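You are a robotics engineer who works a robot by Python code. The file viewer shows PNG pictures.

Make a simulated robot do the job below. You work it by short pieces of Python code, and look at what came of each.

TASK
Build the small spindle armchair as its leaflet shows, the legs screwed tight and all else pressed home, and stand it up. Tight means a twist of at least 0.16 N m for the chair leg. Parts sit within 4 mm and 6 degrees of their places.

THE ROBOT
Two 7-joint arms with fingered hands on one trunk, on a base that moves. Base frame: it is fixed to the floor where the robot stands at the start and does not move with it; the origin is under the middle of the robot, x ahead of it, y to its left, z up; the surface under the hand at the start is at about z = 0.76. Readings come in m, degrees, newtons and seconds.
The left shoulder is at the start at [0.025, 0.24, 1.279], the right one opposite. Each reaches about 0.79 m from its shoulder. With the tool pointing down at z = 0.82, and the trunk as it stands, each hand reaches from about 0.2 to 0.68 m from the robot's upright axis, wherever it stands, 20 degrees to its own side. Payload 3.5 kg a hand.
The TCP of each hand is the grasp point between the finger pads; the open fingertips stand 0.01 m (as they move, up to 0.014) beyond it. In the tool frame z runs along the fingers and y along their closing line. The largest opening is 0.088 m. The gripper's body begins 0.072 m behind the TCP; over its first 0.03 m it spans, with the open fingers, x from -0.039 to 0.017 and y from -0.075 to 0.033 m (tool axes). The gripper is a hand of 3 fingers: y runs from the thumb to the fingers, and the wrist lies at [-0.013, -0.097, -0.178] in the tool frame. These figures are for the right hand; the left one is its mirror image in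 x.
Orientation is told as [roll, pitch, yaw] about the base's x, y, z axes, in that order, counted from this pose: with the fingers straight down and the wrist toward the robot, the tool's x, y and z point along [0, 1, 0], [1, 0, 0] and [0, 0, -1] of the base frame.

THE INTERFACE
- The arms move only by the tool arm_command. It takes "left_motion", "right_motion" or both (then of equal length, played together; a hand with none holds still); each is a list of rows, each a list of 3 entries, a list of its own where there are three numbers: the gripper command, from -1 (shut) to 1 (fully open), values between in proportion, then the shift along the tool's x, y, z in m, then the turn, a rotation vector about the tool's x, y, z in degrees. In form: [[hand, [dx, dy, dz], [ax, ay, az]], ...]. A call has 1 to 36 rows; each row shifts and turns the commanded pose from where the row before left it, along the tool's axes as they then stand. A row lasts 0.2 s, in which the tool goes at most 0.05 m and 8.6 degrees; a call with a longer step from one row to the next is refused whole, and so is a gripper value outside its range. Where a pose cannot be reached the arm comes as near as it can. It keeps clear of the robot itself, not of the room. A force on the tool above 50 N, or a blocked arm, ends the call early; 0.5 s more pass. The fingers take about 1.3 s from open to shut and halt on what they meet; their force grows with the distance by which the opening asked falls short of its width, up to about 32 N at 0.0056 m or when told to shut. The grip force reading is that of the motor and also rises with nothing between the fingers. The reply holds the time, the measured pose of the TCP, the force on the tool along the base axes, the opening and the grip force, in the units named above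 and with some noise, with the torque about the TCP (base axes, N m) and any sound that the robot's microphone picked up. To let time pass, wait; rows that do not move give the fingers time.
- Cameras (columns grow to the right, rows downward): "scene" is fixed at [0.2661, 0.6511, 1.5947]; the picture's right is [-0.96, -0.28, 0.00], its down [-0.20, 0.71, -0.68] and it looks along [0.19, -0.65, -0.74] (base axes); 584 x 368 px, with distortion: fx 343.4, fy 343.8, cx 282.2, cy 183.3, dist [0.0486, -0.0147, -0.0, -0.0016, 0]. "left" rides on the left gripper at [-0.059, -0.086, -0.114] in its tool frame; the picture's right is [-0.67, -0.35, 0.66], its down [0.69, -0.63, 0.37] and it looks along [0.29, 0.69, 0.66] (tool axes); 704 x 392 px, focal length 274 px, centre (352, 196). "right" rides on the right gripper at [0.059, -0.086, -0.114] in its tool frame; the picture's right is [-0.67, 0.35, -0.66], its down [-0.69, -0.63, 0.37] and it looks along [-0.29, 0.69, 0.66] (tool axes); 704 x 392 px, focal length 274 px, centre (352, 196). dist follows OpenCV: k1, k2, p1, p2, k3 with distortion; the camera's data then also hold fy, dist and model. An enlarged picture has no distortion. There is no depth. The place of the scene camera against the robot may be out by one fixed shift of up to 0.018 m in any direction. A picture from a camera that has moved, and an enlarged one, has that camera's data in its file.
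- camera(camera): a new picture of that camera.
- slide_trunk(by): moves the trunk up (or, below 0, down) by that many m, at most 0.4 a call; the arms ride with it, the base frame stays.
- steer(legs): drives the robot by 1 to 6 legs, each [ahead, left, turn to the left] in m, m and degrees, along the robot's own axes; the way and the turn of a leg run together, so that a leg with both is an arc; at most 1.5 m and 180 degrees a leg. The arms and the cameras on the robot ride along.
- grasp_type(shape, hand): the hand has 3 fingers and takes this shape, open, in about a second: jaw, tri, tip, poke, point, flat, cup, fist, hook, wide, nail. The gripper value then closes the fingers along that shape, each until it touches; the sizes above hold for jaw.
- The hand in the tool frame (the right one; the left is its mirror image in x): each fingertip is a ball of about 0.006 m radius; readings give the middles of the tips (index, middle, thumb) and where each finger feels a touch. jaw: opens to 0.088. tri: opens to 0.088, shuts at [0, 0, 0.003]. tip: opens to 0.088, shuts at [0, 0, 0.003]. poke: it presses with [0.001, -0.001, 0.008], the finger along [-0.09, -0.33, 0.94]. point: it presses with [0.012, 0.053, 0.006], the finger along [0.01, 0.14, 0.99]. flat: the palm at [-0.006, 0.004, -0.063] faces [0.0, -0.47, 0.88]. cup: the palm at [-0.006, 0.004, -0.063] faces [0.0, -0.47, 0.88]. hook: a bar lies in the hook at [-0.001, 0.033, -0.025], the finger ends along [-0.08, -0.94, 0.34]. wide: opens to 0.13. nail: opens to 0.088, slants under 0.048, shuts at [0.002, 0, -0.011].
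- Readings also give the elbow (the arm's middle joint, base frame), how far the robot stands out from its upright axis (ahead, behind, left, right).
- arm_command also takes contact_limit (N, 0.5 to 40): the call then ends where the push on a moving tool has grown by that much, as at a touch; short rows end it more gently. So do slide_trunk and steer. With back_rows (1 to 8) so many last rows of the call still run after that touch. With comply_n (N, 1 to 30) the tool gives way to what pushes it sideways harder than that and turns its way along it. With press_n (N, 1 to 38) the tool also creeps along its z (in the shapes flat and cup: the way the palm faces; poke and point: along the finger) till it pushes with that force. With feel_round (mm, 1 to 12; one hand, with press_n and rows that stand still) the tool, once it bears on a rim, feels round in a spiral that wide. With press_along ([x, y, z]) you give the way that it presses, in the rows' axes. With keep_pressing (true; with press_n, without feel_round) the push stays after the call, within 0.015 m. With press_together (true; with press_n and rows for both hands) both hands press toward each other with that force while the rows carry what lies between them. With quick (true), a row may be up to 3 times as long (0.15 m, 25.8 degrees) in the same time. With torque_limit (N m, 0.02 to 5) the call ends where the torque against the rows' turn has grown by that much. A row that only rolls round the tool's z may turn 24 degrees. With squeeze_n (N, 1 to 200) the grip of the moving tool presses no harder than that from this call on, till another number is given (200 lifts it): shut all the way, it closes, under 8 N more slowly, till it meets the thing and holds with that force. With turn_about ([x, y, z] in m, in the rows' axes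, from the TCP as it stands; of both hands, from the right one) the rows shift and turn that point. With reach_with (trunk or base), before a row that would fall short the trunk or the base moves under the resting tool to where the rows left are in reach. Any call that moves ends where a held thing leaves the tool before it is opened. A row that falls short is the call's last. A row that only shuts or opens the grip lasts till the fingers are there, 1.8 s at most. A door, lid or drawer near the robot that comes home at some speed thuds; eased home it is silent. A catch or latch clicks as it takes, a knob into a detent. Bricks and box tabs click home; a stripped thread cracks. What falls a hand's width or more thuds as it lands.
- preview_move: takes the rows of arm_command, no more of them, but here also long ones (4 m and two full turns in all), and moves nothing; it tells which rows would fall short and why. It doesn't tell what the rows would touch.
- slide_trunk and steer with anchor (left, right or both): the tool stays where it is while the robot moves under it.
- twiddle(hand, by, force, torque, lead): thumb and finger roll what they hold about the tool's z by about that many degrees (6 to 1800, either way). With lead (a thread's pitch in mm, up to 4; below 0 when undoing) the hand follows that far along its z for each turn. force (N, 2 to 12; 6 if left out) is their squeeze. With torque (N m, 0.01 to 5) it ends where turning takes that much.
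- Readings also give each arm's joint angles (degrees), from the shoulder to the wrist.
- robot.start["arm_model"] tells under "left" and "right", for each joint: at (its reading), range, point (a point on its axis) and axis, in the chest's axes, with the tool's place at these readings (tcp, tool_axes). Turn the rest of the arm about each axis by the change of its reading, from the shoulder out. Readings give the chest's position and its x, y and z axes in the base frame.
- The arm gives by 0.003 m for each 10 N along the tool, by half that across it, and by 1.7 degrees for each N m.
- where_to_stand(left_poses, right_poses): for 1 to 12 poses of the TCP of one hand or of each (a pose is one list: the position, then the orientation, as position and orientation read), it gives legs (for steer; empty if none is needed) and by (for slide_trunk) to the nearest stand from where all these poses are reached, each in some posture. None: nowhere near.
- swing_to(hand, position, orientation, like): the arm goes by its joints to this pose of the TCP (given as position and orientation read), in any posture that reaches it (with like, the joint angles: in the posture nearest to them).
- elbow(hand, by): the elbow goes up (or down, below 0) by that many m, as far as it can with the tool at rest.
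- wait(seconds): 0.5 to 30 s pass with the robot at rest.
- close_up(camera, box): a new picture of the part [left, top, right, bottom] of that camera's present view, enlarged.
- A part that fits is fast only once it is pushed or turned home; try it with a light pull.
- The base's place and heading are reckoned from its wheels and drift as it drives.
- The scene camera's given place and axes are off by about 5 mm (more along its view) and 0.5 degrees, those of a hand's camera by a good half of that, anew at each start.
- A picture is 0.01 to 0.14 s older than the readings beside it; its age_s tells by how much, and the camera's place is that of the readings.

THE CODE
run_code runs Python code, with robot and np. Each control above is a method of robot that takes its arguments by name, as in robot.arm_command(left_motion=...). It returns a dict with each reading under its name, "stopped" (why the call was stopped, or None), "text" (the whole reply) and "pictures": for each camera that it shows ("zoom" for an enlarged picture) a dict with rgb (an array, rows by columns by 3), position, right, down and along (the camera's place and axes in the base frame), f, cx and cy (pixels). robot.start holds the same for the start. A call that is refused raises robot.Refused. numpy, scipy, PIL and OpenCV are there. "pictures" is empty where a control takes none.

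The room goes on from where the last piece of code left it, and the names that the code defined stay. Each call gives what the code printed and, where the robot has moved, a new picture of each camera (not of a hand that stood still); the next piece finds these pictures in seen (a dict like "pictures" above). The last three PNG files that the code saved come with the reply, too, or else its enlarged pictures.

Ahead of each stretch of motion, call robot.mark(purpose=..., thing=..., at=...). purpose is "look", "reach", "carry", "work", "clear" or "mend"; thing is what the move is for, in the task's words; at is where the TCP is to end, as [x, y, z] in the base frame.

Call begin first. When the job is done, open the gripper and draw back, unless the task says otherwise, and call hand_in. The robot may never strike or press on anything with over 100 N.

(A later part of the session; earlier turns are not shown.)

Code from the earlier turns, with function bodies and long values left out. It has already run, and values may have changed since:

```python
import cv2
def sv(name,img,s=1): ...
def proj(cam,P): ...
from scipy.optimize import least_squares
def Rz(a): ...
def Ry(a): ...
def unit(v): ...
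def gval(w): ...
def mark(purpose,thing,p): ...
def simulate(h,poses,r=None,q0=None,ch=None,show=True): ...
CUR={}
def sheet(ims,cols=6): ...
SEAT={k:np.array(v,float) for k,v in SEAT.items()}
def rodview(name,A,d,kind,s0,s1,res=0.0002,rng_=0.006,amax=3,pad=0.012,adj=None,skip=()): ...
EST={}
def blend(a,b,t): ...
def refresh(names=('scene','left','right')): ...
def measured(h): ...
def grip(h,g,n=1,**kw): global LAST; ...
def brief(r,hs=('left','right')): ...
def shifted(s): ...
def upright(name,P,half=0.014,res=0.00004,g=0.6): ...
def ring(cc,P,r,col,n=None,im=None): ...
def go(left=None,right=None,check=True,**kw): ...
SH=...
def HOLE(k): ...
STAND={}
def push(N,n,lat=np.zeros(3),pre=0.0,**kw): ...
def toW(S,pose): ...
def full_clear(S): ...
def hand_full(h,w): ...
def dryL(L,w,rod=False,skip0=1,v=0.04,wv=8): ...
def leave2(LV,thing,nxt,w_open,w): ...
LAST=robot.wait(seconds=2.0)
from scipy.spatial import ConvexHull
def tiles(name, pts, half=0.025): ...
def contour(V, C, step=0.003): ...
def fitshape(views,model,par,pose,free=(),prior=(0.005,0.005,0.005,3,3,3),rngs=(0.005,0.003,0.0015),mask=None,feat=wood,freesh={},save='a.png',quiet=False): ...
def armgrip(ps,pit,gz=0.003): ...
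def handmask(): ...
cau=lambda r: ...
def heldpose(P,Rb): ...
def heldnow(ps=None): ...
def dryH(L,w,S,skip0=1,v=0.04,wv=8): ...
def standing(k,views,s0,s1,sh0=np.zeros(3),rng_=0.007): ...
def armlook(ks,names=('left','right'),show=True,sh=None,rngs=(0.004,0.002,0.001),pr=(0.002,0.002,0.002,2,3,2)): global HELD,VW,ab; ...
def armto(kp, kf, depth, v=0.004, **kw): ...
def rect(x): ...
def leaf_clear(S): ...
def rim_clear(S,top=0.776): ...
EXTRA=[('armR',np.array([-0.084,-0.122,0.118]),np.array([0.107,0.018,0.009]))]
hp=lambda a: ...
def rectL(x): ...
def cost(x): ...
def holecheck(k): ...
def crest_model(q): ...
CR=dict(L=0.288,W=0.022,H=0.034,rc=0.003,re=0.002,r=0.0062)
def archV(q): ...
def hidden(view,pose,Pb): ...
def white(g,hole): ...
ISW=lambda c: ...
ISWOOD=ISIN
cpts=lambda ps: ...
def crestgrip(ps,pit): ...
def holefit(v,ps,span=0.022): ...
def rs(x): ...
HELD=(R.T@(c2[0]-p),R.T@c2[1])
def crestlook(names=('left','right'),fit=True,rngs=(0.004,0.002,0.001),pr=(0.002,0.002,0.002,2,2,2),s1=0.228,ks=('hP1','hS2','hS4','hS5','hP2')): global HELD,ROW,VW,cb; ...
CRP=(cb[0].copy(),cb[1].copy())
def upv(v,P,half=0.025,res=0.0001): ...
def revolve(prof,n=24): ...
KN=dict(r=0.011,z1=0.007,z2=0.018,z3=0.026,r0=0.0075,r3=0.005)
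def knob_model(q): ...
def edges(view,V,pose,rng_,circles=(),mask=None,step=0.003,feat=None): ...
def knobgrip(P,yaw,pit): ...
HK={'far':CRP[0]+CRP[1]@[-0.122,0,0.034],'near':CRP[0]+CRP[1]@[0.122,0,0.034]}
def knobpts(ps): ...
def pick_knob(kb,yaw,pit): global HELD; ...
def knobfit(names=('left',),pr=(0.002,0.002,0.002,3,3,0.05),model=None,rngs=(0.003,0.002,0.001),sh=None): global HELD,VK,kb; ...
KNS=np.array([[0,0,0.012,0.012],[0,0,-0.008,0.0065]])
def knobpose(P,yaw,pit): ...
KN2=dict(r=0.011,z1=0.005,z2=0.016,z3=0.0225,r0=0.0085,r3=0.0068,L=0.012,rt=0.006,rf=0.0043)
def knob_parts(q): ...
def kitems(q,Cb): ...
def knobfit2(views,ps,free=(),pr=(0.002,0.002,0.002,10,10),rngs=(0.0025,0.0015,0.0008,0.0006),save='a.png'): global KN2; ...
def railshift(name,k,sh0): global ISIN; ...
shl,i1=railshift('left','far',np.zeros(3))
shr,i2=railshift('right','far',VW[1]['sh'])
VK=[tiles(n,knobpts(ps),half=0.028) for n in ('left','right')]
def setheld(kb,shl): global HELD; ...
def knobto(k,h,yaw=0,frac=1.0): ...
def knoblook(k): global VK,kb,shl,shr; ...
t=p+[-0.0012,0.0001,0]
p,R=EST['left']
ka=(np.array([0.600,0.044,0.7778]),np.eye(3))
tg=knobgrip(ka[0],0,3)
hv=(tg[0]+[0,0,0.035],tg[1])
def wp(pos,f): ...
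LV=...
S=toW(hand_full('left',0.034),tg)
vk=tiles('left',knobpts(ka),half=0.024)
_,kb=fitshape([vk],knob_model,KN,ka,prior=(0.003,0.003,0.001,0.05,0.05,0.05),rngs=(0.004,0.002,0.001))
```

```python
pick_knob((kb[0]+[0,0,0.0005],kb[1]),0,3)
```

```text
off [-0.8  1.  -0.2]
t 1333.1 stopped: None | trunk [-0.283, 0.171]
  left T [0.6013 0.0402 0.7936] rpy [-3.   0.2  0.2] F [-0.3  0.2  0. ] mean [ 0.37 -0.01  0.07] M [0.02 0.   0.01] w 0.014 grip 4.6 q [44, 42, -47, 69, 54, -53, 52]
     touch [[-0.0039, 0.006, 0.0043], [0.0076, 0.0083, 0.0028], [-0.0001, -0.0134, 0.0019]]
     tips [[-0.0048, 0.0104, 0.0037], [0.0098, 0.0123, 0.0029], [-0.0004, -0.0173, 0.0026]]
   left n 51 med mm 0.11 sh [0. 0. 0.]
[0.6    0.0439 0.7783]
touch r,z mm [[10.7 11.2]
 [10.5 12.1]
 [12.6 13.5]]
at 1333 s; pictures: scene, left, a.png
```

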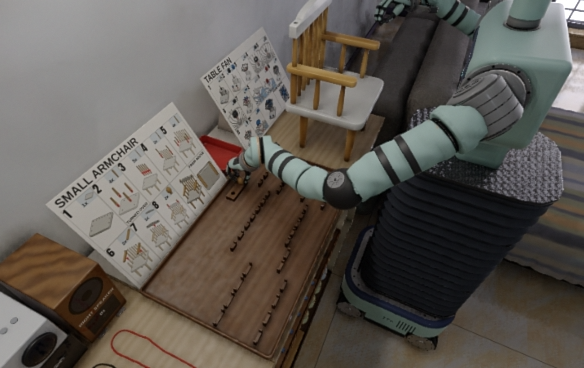

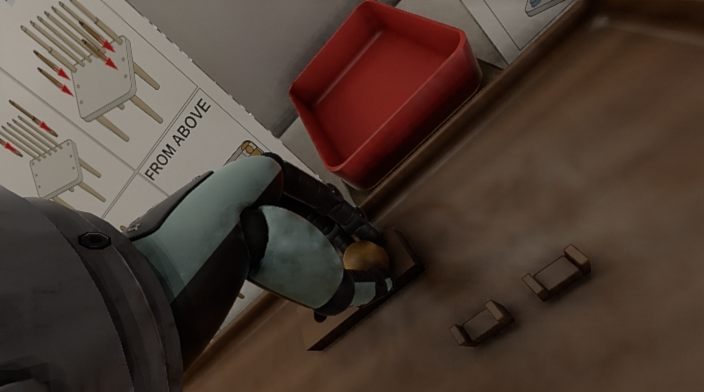

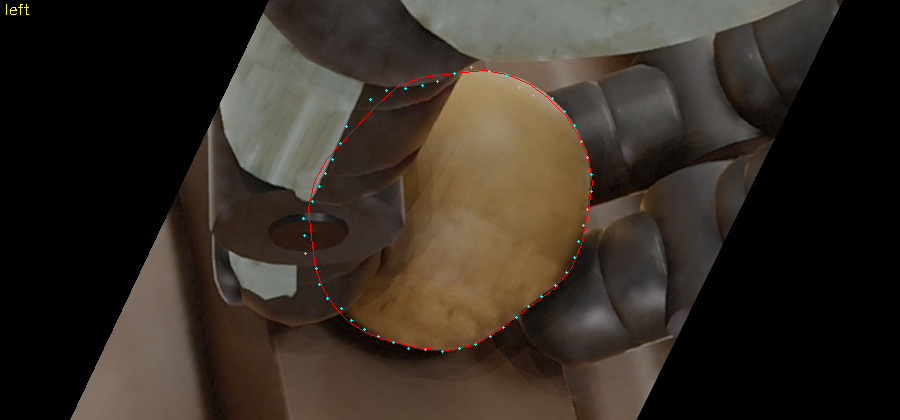

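```python
p,R=EST['left']; mark('carry','second knob',knobgrip(HK['near'],-5,3)[0])
go(left=[(p+[0,0,0.014],R),(p+[0,0,0.035],R)],v=0.007,quiet=True); EST['left']=measured('left'); brief(LAST,['left']); refresh(('left',)); knobfit(); assert all(LAST['left_touch'])
p,R=EST['left']; t=knobgrip(HK['near']+[0,0,0.028],-5,3); t=(HK['near']+[0,0,0.028]-t[1]@HELD[0],t[1])
def wp(pos,f): return (np.array(pos,float),blend((p,R),t,f)[1])
L=[wp([0.565,0.03,0.93],0.1),wp([0.52,-0.02,1.12],0.4),wp([0.505,-0.10,1.245],0.7),wp([0.52,-0.175,1.262],1),t]
lg=dryH(L,0.018,KNS,v=0.036)
go(left=L,v=0.036,w=7,smooth=1,hold=1,quiet=True); EST['left']=measured('left'); brief(LAST,['left'])
HELD=(HELD[0]+HELD[1][:,2]*0.002,HELD[1]); e=knoblook('near')
```

```text
t 1335.0 stopped: None | trunk [-0.283, 0.171]
  left T [0.6022 0.0418 0.8288] rpy [-2.9  0.2  0.1] F [0.2 0.2 0.8] M [ 0.   -0.02 -0.02] w 0.0133 grip 5.9 q [45, 46, -45, 74, 57, -58, 54]
     touch [[-0.0043, 0.0056, 0.004], [0.0068, 0.0078, 0.0026], [0.0002, -0.0135, 0.0022]]
knob [0.6019 0.0464 0.8131] slip [ 0.9  0.3 -0.7] tilt [-1.1 -0.4] touch r,z mm [[10.4, 12.2], [9.1, 12.9], [13.2, 14.2]]
left hand ('arch_', 24) [75, 106, 133, 126, 127, 127, 124, 124, 127, 108, 90, 72, 54, 41, 38, 24]
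left err 0.0001 margin 34 body 0.136 low elbow [0.2375 0.2006 1.0771] q end [ 101.   39.  -51.   87.  109. -119.  101.]
    room clearance of forearm (0.214, array([0.4863, 0.0581, 1.0593]), 'table')
   forearm ('crest_', 177)
   every row is in reach 17 hands 372
   held [33, 55, 86, 118, 152, 184, 174, 164, 155, 137, 115, 97, 78, 55, 29, 17, 13]
   q [[45, 51, -43, 86, 61, -68, 61], [54, 61, -39, 106, 79, -90, 76], [73, 63, -40, 110, 100, -108, 90], [96, 53, -47, 99, 114, -120, 101]]
t 1339.6 stopped: None | trunk [-0.283, 0.171]
  left T [ 0.5263 -0.2054  1.2503] rpy [-3.1 -0.5 -4.7] F [ 0.3  0.7 -0.2] M [ 0.02 -0.02 -0.05] w 0.0132 grip 4.4 q [102, 40, -52, 89, 109, -118, 102]
     touch [[-0.0024, 0.0042, 0.0032], [0.0082, 0.0079, 0.0029], [0.0003, -0.0112, 0.0018]]
left shift [ 0.  -0.2  0.6] post off (np.float64(0.61), np.float64(3.0))
right shift [ 0.9 -1.8 -1.6] post off (np.float64(-0.15), np.float64(8.0))
knob [ 0.5265 -0.1983  1.2374] tilt [-0.7 -1.2] foot [ 0.5267 -0.198   1.2254]
foot - hole mm [-3.1  1.1 18.5]
at 1340 s; pictures: scene, left, a.png, b.png
```

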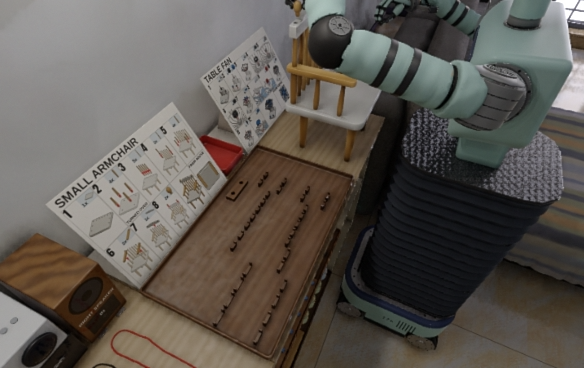

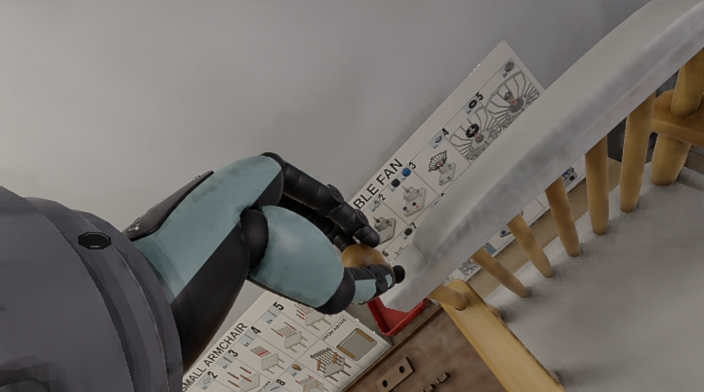

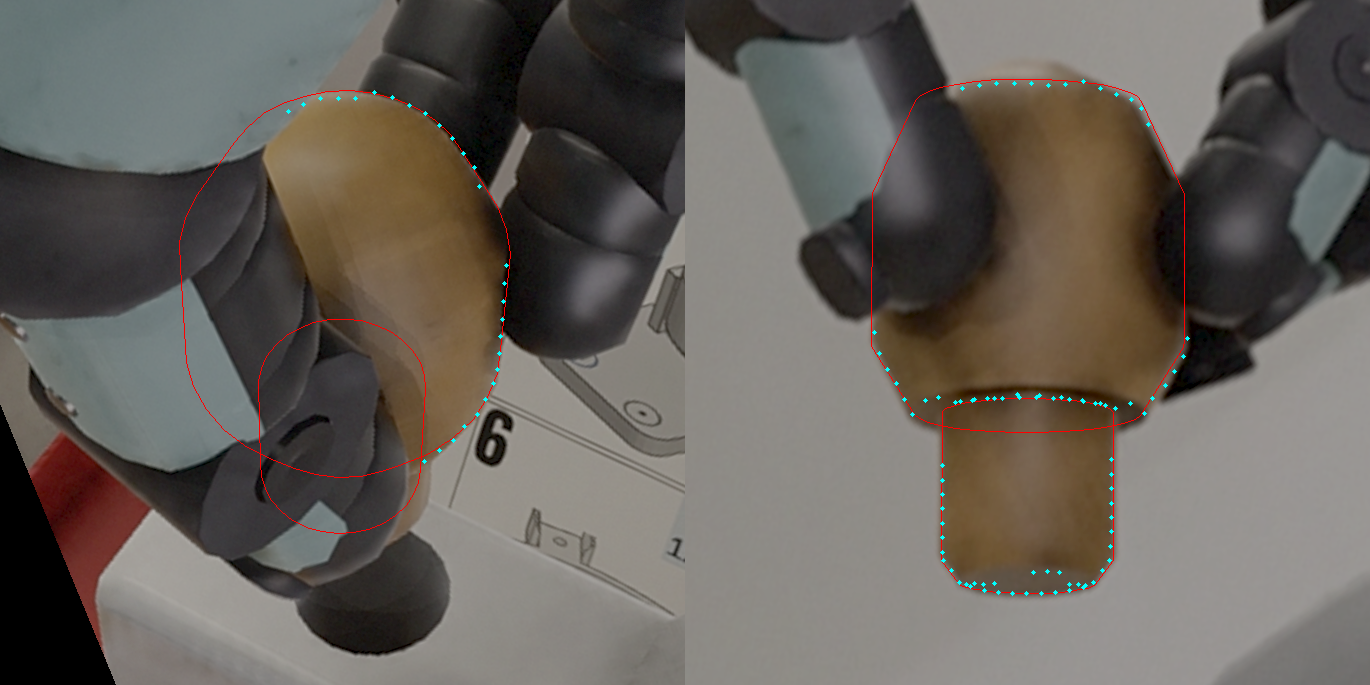

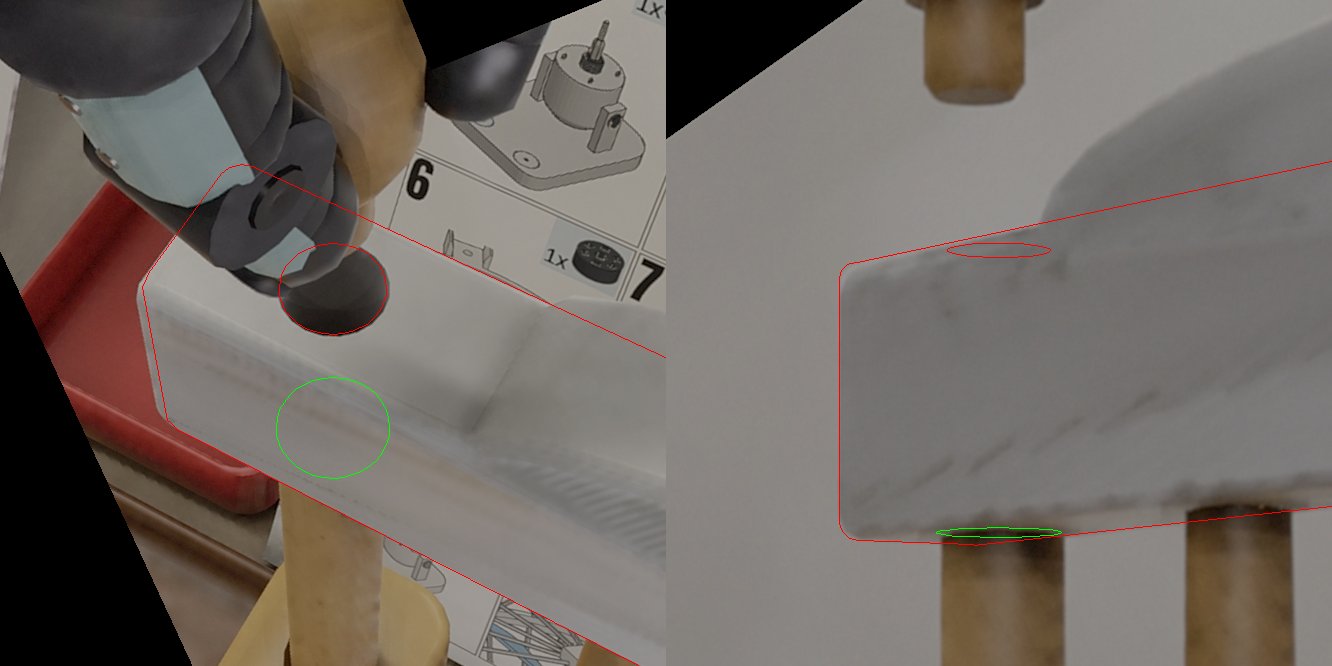

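```python
_ki=kitems
def kitems(q,Cb):
    it=_ki(q,Cb)
    if Cb[2]>=0.05:
        T_=knob_parts(q)[1]; u=unit(Cb*[1,1,0])
        for i,j,t_ in contour(T_,Cb,0.0006):
            P=T_[i]+(T_[j]-T_[i])*t_
            if P[2]<-0.0085 and P@u>-0.001: it.append((1,i,j,t_,True))
    return it
for i in range(2): kb=knobfit2(VK,kb,pr=(0.003,0.003,0.002,8,8))
setheld(kb,shl); e=kb[0]-kb[1][:,2]*KN2['L']-HK['near']; print(np.round(e*1000,1),'centre in tool',HELD[0]+HELD[1][:,2]*0.011,LAST['left_fingertips'])
```

```text
knob [ 0.5265 -0.1983  1.2374] tilt [-0.5 -0.9] foot [ 0.5266 -0.1981  1.2254]
knob [ 0.5265 -0.1983  1.2374] tilt [-0.5 -1.1] foot [ 0.5266 -0.1981  1.2254]
[-3.1  1.1 18.5] centre in tool [ 0.0069 -0.0006  0.0031] [[-0.0048, 0.0078, 0.0028], [0.0101, 0.012, 0.0028], [-0.0012, -0.0155, 0.0019]]
at 1340 s; pictures: a.png
```

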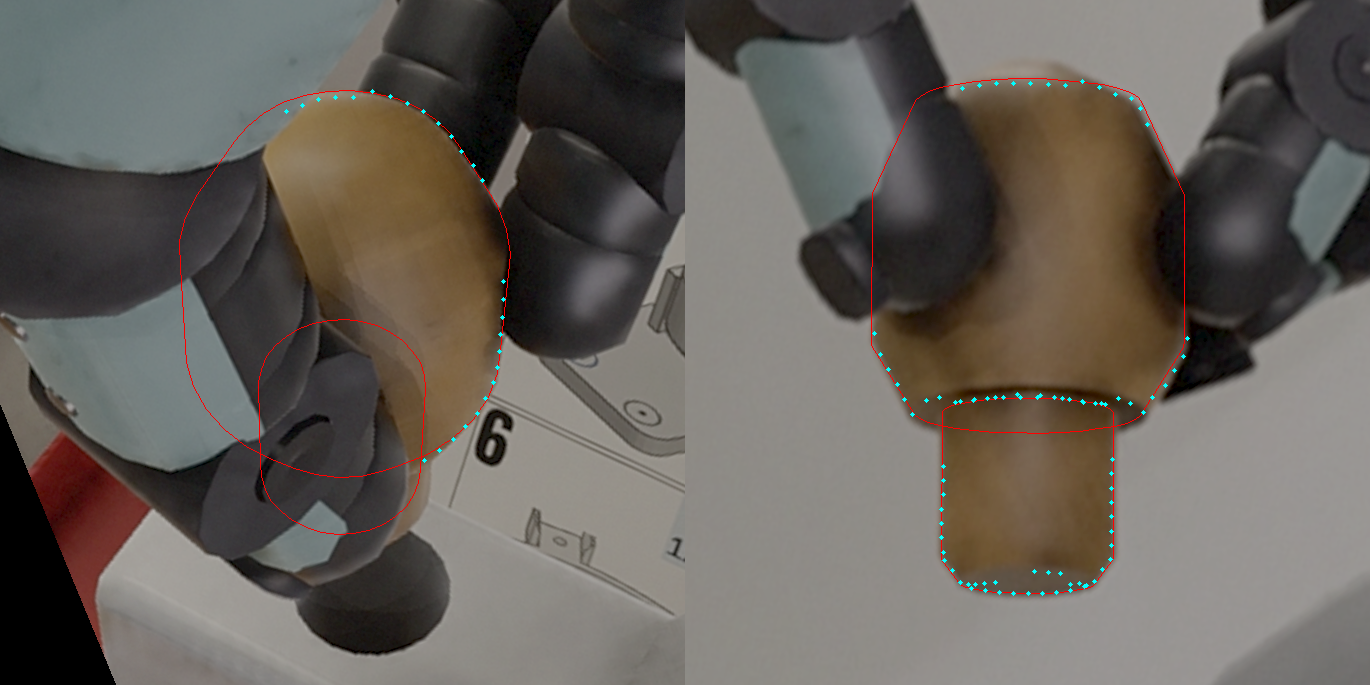

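```python
t=knobto('near',0.003,frac=0.5); t=(t[0]-t[1][:,0]*0.0004,t[1])
go(left=[(t[0]+[0,0,0.005],t[1]),t],v=0.007,w=2,squeeze_n=4.5,quiet=True); EST['left']=measured('left'); brief(LAST,['left'])
e=knoblook('near'); print('centre in tool',HELD[0]+HELD[1][:,2]*0.011,LAST['left_fingertips'])
```

```text
t 1340.9 stopped: None | trunk [-0.283, 0.171]
  left T [ 0.53   -0.2054  1.2336] rpy [-3.4  0.  -4.6] F [-0.4 -0.4  0. ] M [ 0.01 -0.03 -0.01] w 0.0132 grip 4.5 q [99, 40, -51, 90, 107, -118, 103]
     touch [[-0.0016, 0.004, 0.0027], [0.0084, 0.0083, 0.0036], [0.0003, -0.012, 0.0027]]
left shift [-0.2 -1.5  0.8] post off (np.float64(-0.66), np.float64(2.7))
right shift [ 1.1 -1.9 -1.9] post off (np.float64(-0.14), np.float64(8.1))
knob [ 0.5284 -0.2006  1.22  ] tilt [6.4 2.6] foot [ 0.5271 -0.2012  1.2081]
foot - hole mm [-2.6 -2.1  1.3]
centre in tool [ 0.0071 -0.0008  0.0033] [[-0.0049, 0.0085, 0.0038], [0.0101, 0.012, 0.0028], [-0.0012, -0.0155, 0.0019]]
at 1341 s; pictures: scene, left, a.png, b.png
```

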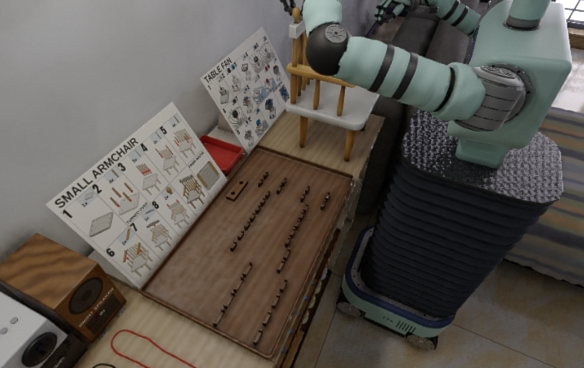

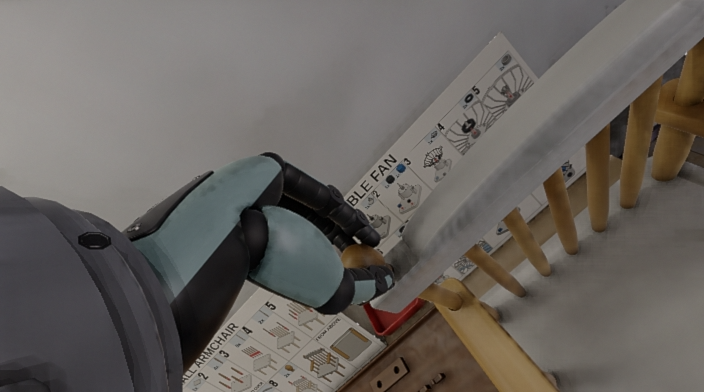

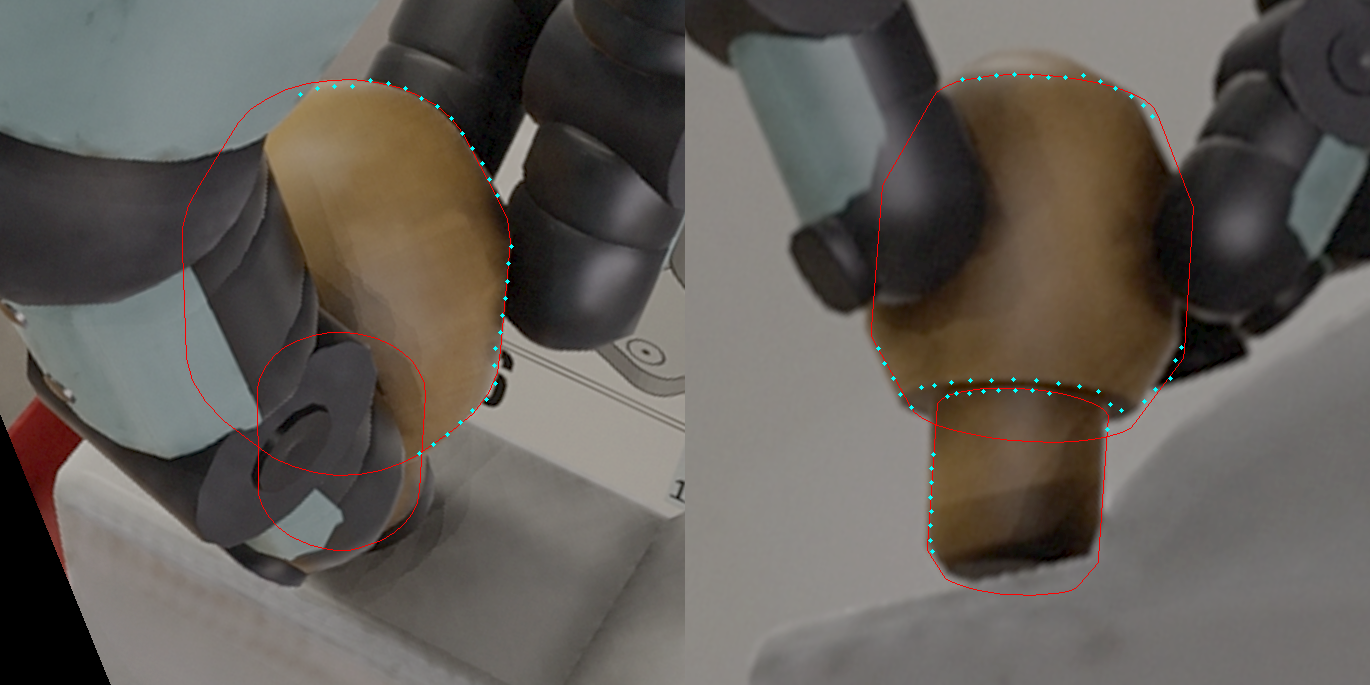

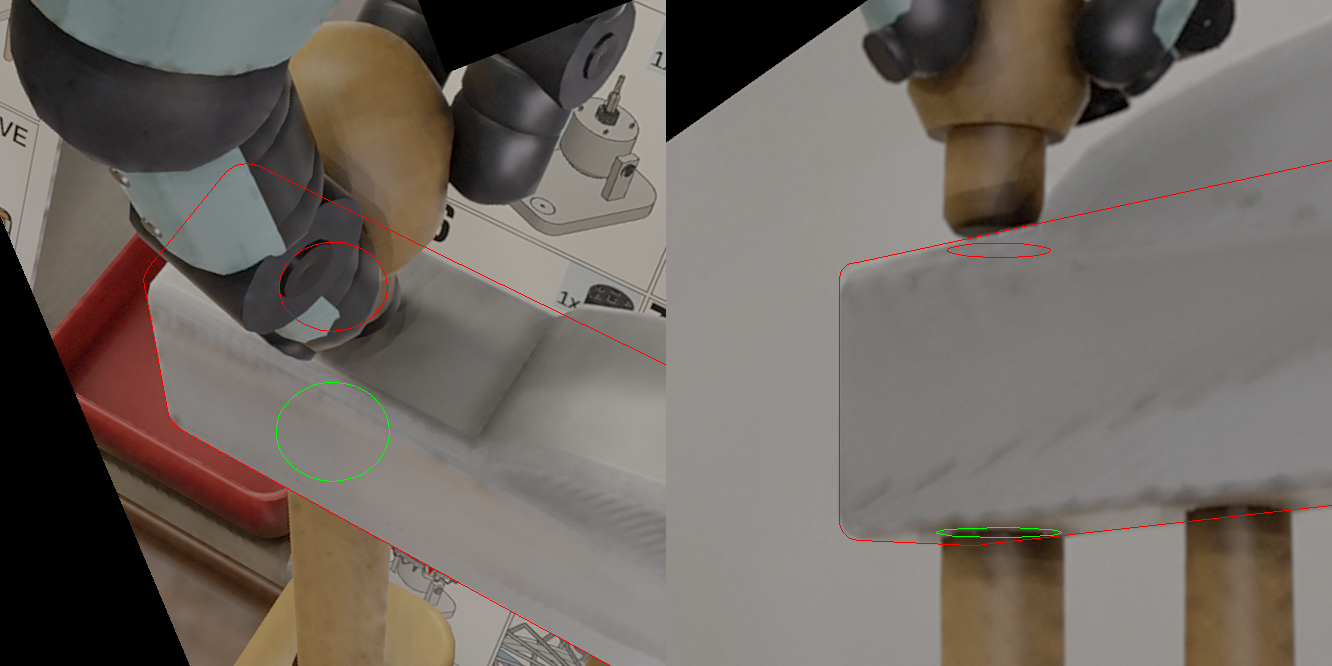

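```python
refresh(('scene',)); SH['scene']=np.zeros(3)
cc=upright('scene',HK['near']+[0,0,0.0],half=0.045,res=0.00013); V,cir=crest_model(CR); qq=proj(cc,CRP[0]+V@CRP[1].T); cv2.polylines(cc['rgb'],[np.round(qq[ConvexHull(qq).vertices]).astype(np.int32)],True,(255,0,0),1); ring(cc,HK['near'],0.0062,(255,0,0)); sv('b.png',cc['rgb'])
print(cc['right'],cc['along'])
def rowshift(name,sh0,ks,s0=0.14,s1=0.215):
    pl=[]
    for k in ks:
        A=CRP[0]+CRP[1]@[SEAT[k][1],0,-0.232]; r_=rodview(name,A,CRP[1][:,2],STAND[k],s0 if k[1]=='S' else 0.15,s1 if k[1]=='S' else 0.2,adj=shifted(sh0),amax=0.6,rng_=0.004)
        if r_: print('  ',k,round(r_['score'],1),round((r_['a']+r_['b']*(s1-r_['sm']))*1000,2),np.round(r_['n'],2))
        if r_ and r_['score']>4: pl.append((r_['n'],r_['a']+r_['b']*(s1-r_['sm'])))
    return sh0+least_squares(lambda x:np.r_[[(n@x+a)/0.0003 for n,a in pl],x/0.003],np.zeros(3),loss='soft_l1',x_scale=[.001]*3).x
print(rowshift('left',np.array([0,-0.0002,0.0006]),('hP1','hS1','hS2','hS3','hS4','hS5')))
```

```text
[-0.917  -0.3989  0.    ] [ 0.3687 -0.8477 -0.3815]
   hP1 3.2 0.57 [-0.52  0.85 -0.  ]
   hS1 6.3 -0.32 [-0.09  1.   -0.  ]
   hS2 6.2 -0.41 [0.33 0.95 0.  ]
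   hS3 6.1 -0.55 [0.61 0.79 0.  ]
   hS4 6.6 -0.41 [0.77 0.64 0.  ]
   hS5 5.6 -0.21 [0.85 0.53 0.  ]
[0.0002 0.0002 0.0006]
at 1341 s; pictures: b.png
```

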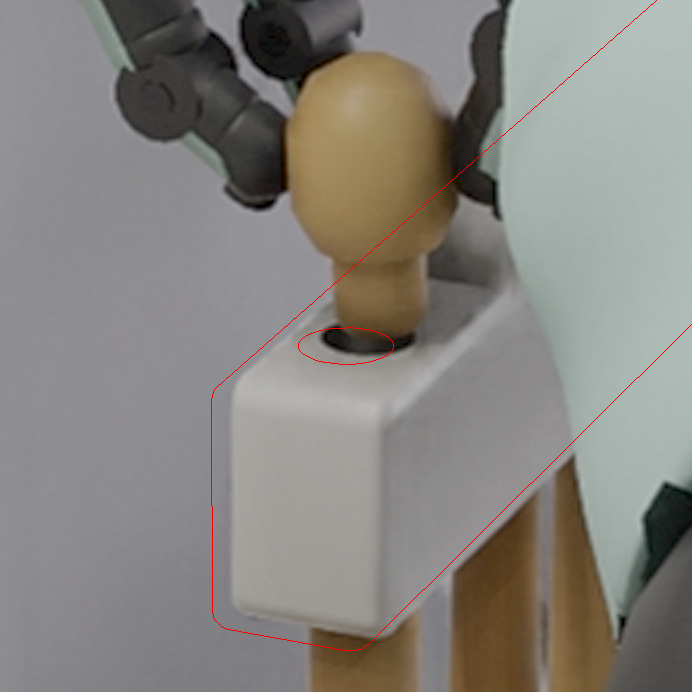

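```python
p,R=EST['left']; foot=p+R@np.array([0.0071,-0.0008,0.0033])-[0,0,0.023]; Q=Ry(-2); t=foot+Q@(p-foot)+[0.0016,0.0003,0]; R2=Q@R; mark('work','second knob',t-[0,0,0.014])
go(left=[(t+[0,0,0.0003],R2)],v=0.002,w=2,quiet=True)
go(left=[(t-[0,0,0.0085],R2)],v=0.002,contact_limit=2.5,quiet=True); EST['left']=measured('left'); brief(LAST,['left']); refresh()
SH['left']=np.array([0.0002,0.0002,0.0006]); SH['right']=shr; sv('b.png',np.hstack([upright(n,HK['near']+[0,0,0.012],half=0.028,res=0.0001)['rgb'] for n in ('left','right','scene')]))
```

```text
t 1343.4 stopped: None | trunk [-0.283, 0.171]
  left T [ 0.5315 -0.2042  1.2263] rpy [-3.1 -1.8 -4.7] F [ 0.5 -0.7  0.6] M [ 0.03  0.01 -0.02] w 0.0134 grip 4.4 q [98, 40, -52, 92, 104, -117, 103]
     touch [[-0.0027, 0.0046, 0.0037], [0.0085, 0.0078, 0.003], [0.0021, -0.0114, 0.0025]]
at 1343 s; pictures: scene, left, b.png
```

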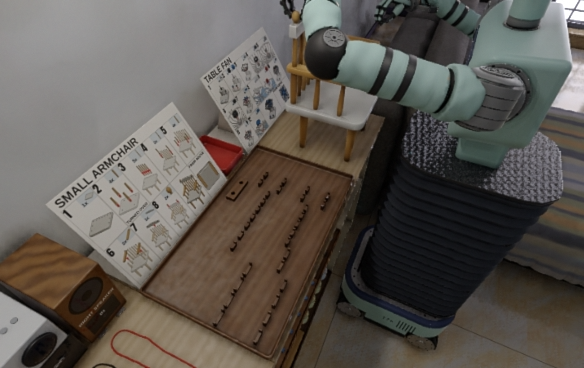

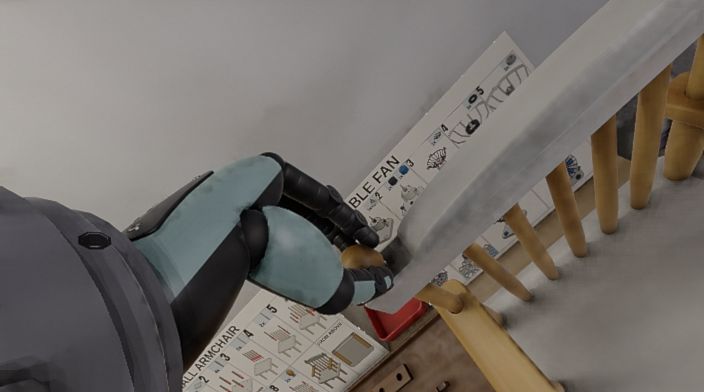

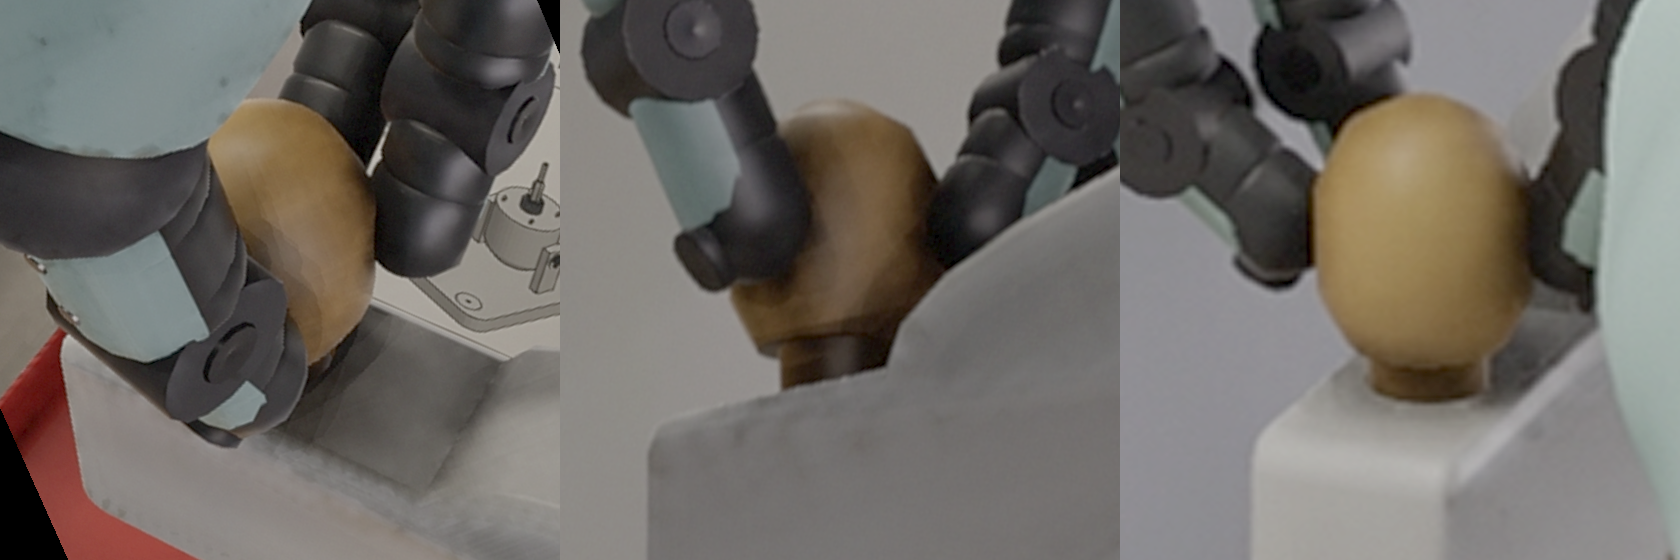

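```python
push(11,7,squeeze_n=10); refresh()
sv('b.png',np.hstack([upright(n,HK['near']+[0,0,0.012],half=0.028,res=0.0001)['rgb'] for n in ('left','right','scene')]))
```

```text
t 1345.2 stopped: None | trunk [-0.283, 0.171]
  left T [ 0.5304 -0.2048  1.2157] rpy [-3.1 -2.1 -4.7] F [ 1.7 -1.9  9.8] mean [ 0.73 -1.38  7.11] M [0.03 0.01 0.02] w 0.0139 grip 9.9 q [97, 40, -52, 93, 103, -116, 103]
     touch [[-0.0026, 0.0041, 0.0027], [0.0078, 0.009, 0.0027], [0.0017, -0.0106, 0.0017]]
  + heard snap
     went mm [-0.3 -0.5 -9.7] tips [[-0.0059, 0.0069, 0.0031], [0.0088, 0.0121, 0.0034], [-0.0007, -0.0153, 0.0021]] ['heard: snap']
at 1345 s; pictures: scene, left, b.png
```

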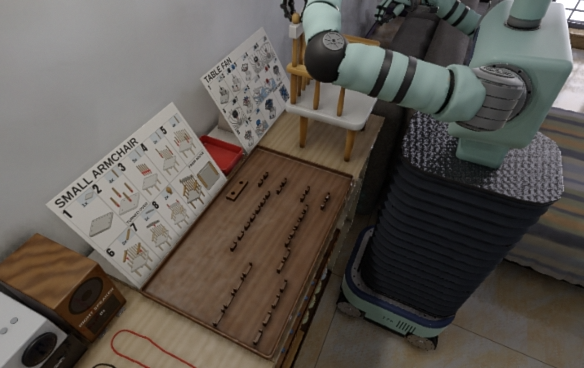

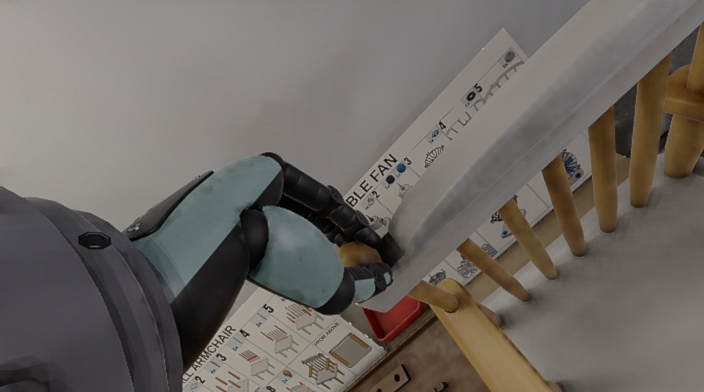

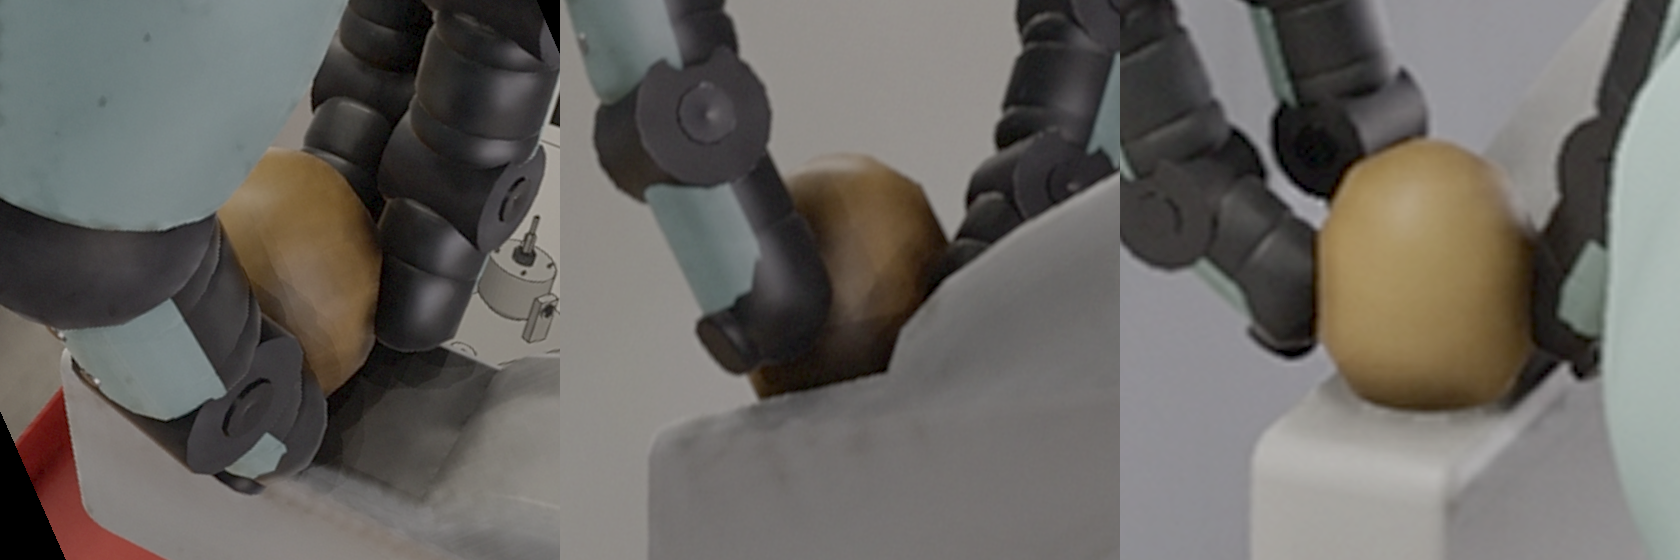

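```python
EXTRA.append(('knobL',np.array([0,0.122,0.260]),np.array([0.011,0.011,0.013])))
p,R=EST['left']; pr,Rr_=EST['right']=measured('right'); end=(np.array([0.40,0.08,1.16]),Rz(-25)@R)
LV=[(p+[0,0.003,0.035],R),(np.array([0.48,-0.10,1.25]),Rz(-8)@R),end]
rend=(pr+[-0.02,-0.06,0.03],Rr_); LR=[blend((pr,Rr_),rend,f) for f in (0.2,0.6,1)]
dryL(LV,0.05,skip0=1); q_,lg=simulate('right',LR); print([full_clear(toW(hand_full('right',0.088),a)) for a in LR])
mark('clear','second knob',end[0]); grip('left',gval(0.04),n=1)
go(left=LV,right=LR,gl=lambda t:gval(0.04+0.048*np.clip((t-0.25)/0.5,0,1)),gr=lambda t:gval(0.003+0.085*np.clip(t/0.8,0,1)),v=0.035,w=7,smooth=1,hold=2,quiet=True)
for h in ('left','right'): EST[h]=measured(h)
brief(LAST,['left','right']); refresh()
```

```text
left hand ('knobL_', 11) [11, 28, 56, 82, 109, 135, 165, 197, 224, 241]
left err 0.0001 margin 22 body 0.149 low elbow [0.1143 0.2994 1.2012] q end [ 25.  85.   9. 121. 125. -93.  40.]
    room clearance of forearm (0.385, array([0.1143, 0.2994, 1.2012]), 'table')
   forearm ('knobL_', 178)
   every row is in reach 11 hands 367
right err 0.0000 margin 13 body 0.213 low elbow [-0.0159 -0.7293  1.0483] q end [-16.  58.  41. 112. 151. -69. -19.]
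    room clearance of forearm (0.128, array([-0.0159, -0.7293,  1.0483]), 'sofa')
[('armR_', 105), ('armR_', 132), ('armR_', 159)]
t 1347.5 stopped: None | trunk [-0.281, 0.173]
  left T [ 0.5309 -0.2047  1.2174] rpy [-3.1 -1.7 -4.7] F [-0.4 -0.7  0.3] mean [ 0.15 -0.59  0.75] M [ 0.    0.   -0.04] w 0.039 grip 0.0 q [97, 40, -52, 93, 103, -116, 103]
     tips [[-0.0046, 0.0255, 0.0037], [0.0087, 0.026, 0.0044], [-0.0001, -0.0269, 0.0015]]
t 1351.1 stopped: None | trunk [-0.281, 0.173]
  left T [0.3998 0.0812 1.1549] rpy [ -3.2  -1.8 -30. ] F [ 0.5 -0.7 -0.3] mean [-0.09  0.28  0.12] M [ 0.01 -0.03 -0.03] w 0.0802 grip 0.0 q [26, 84, 9, 121, 125, -95, 41]
  right T [ 0.3534 -0.6265  1.132 ] rpy [ 24.1 -44.   27.5] F [ 0.5 -1.6 -0.1] mean [ 0.31 -0.03 -0.07] M [ 0.04 -0.02 -0.05] w 0.082 grip 0.0 q [-16, 57, 41, 112, 151, -70, -18]
at 1353 s; pictures: scene, right, left
```

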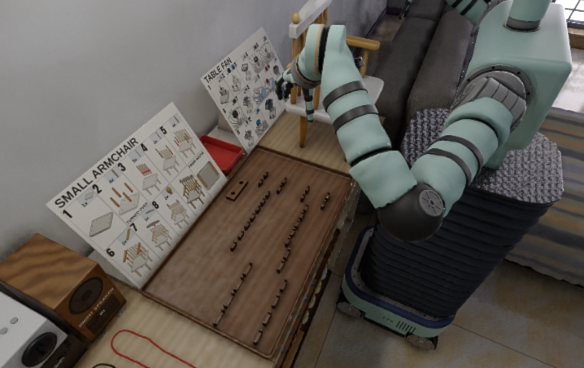

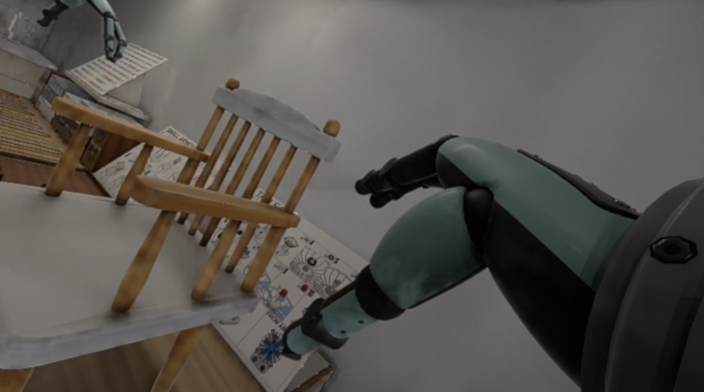

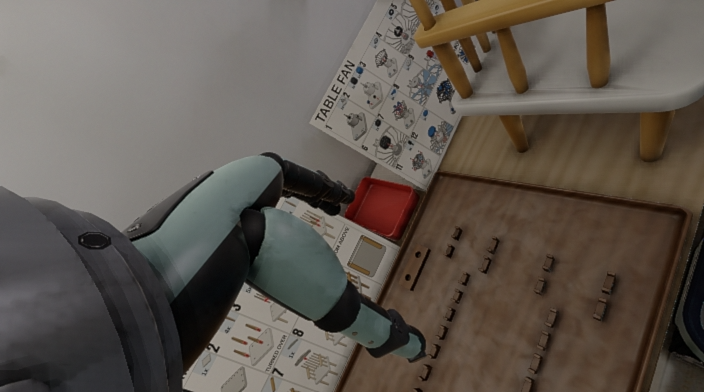

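```python
SH['right']=shr; SH['left']=np.zeros(3)
ims=[upright('right',HK['far']+[0,0,-0.01],half=0.04,res=0.00018)['rgb'],upright('right',HK['near']+[0,0,-0.01],half=0.04,res=0.00018)['rgb'],upright('right',HOLE('hS3')+[0,0,0.22],half=0.11,res=0.0005)['rgb'],upright('right',HOLE('hA3')+[0,0,0.06],half=0.11,res=0.0005)['rgb'],upright('left',HOLE('hA1')+[0,0,0.0],half=0.13,res=0.0006)['rgb'],upright('scene',HK['near']+[0,0,-0.01],half=0.04,res=0.00018)['rgb']]
sv('a.png',sheet(ims,3))
sv('b.png',np.vstack([robot.start['pictures']['scene']['rgb'],CUR['scene']['rgb']]),1.6)
ISIN=ISWOOD
for k in ('far','near'):
    sh_,_=railshift('right',k,shr); v=tiles('right',[HK[k]+[0,0,0.01]],half=0.028); v['sh']=sh_
    _,kk=fitshape([v],lambda q:(revolve([(0.005,0.011),(0.0155,0.011),(0.022,0.008),(0.0245,0.003)]),[]),{},(HK[k].copy(),np.eye(3)),prior=(0.001,0.001,0.003,1,1,0.05),rngs=(0.003,0.002,0.001),save=None,quiet=True); print(k,'knob shoulder - rail top mm',np.round((kk[0]-HK[k])*1000,1))
```

```text
right shift [ 0.5 -0.  -0.9] post off (np.float64(0.8), np.float64(8.0))
far knob shoulder - rail top mm [-0.4  0.3 -0.4]
right shift [ 1.  -1.3 -0.8] post off (np.float64(-0.1), np.float64(8.0))
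near knob shoulder - rail top mm [ 0.4 -0.2 -0.7]
at 1362 s; pictures: a.png, b.png
```

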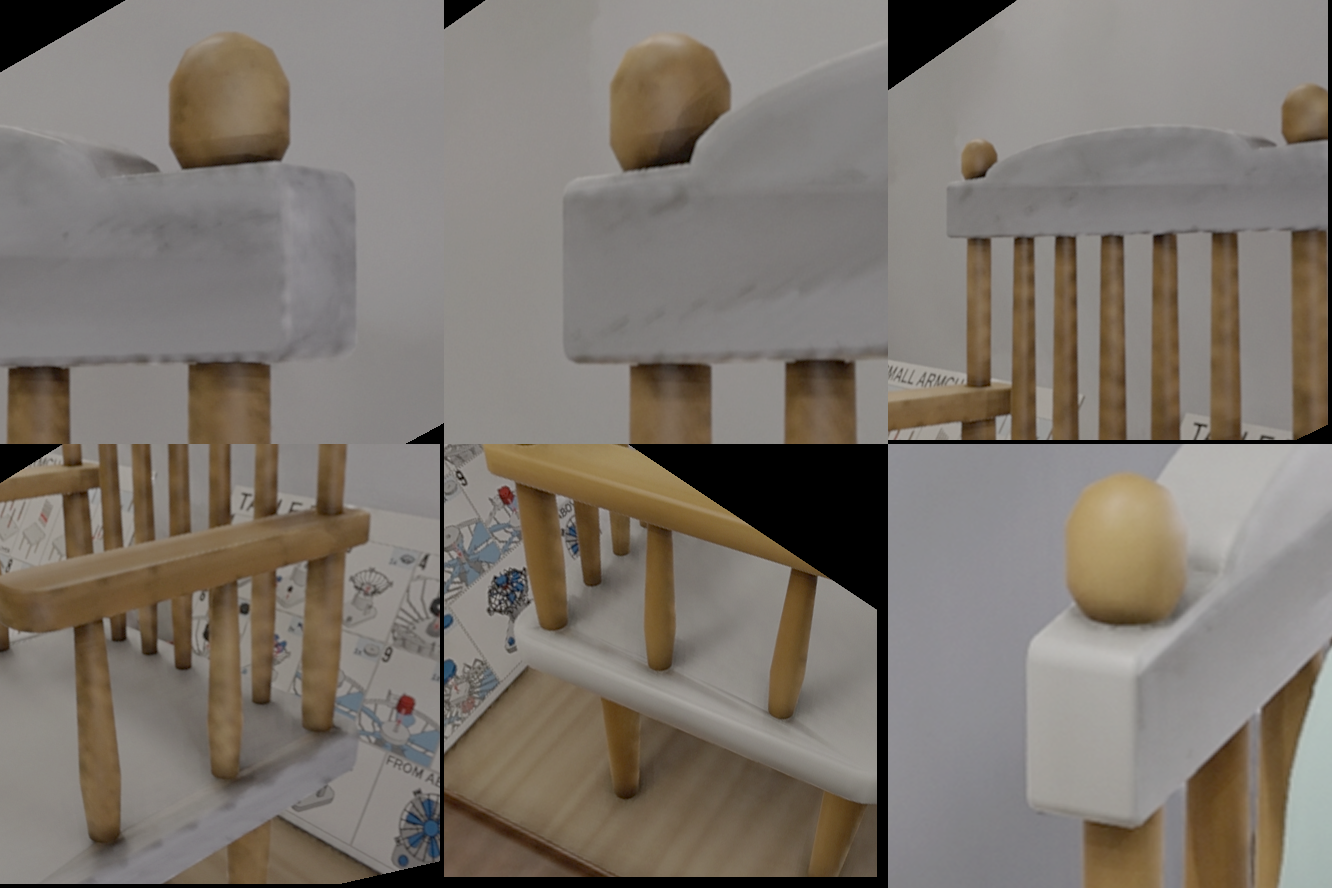

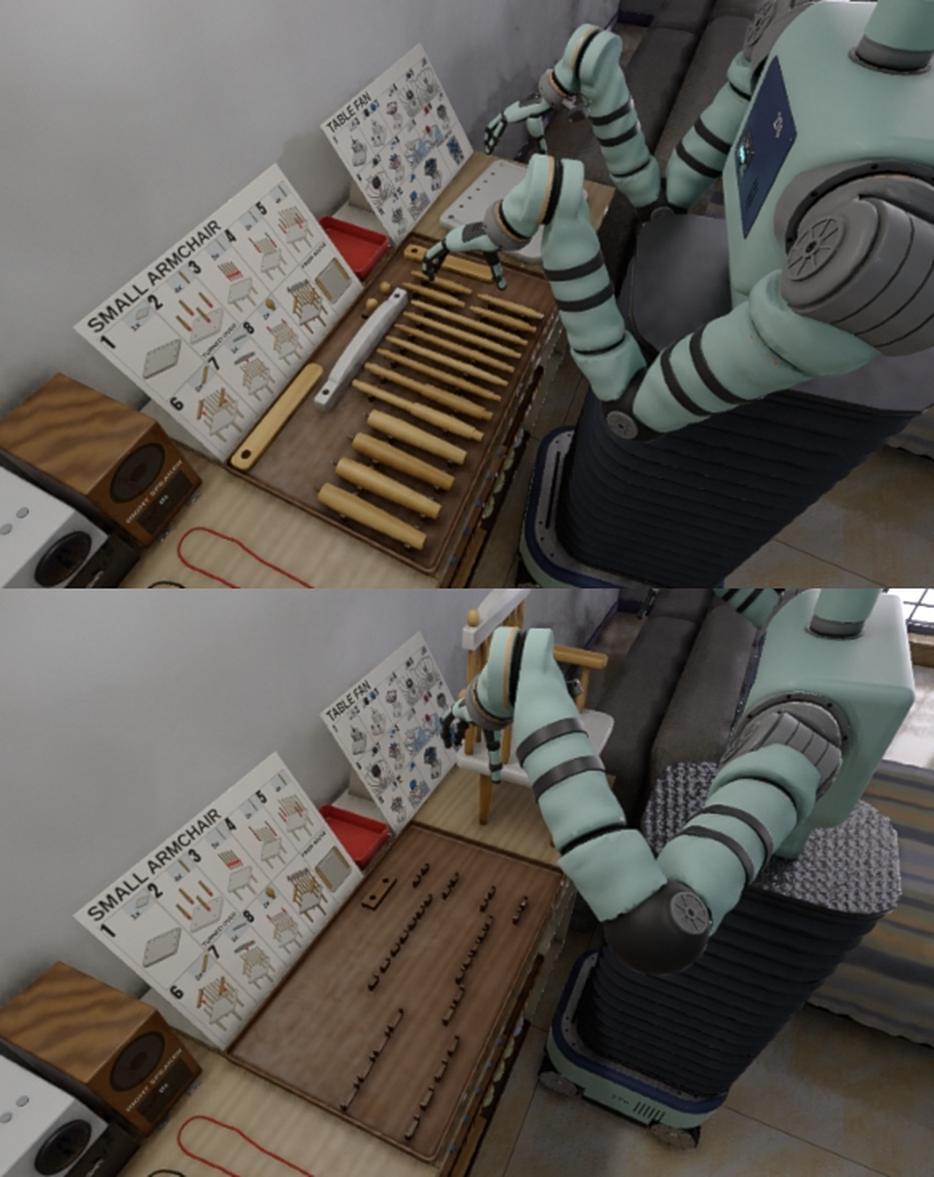

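```python
def posts():
    out=[]
    for k in ('hP1','hP2'):
        A=CRP[0]+CRP[1]@[SEAT[k][1],0,-0.232]; r_=rodview('right',A,CRP[1][:,2],'post',0.16,0.222,amax=1.0,rng_=0.004); out.append((round(r_['a']*1000,2),round(float(np.degrees(r_['b'])),2)))
    return out
refresh(('right',)); a=posts(); LAST=robot.wait(seconds=2.0); refresh(); print(a,posts()); brief(LAST,['left','right']); print(LAST.get('heard'))
```

```text
[(np.float64(1.5), -0.0), (np.float64(1.1), -0.0)] [(np.float64(1.5), -0.0), (np.float64(1.1), -0.0)]
t 1366.7 stopped: None | trunk [-0.281, 0.173]
  left T [0.3999 0.0813 1.1549] rpy [ -3.2  -1.8 -30. ] F [ 0.  -0.2  0.4] mean [-0.29 -0.   -0.09] M [ 0.   -0.01  0.01] w 0.0802 grip 0.0 q [26, 84, 9, 121, 125, -95, 41]
  right T [ 0.3532 -0.6265  1.132 ] rpy [ 24.1 -44.   27.5] F [ 0.7 -0.2  0.2] mean [-0.09  0.13  0.11] M [ 0.02  0.04 -0.03] w 0.082 grip 0.0 q [-16, 57, 41, 112, 151, -70, -18]
None
at 1368 s; pictures: scene, 5557_zoom.png, 5558_zoom.png, 5559_zoom.png
```

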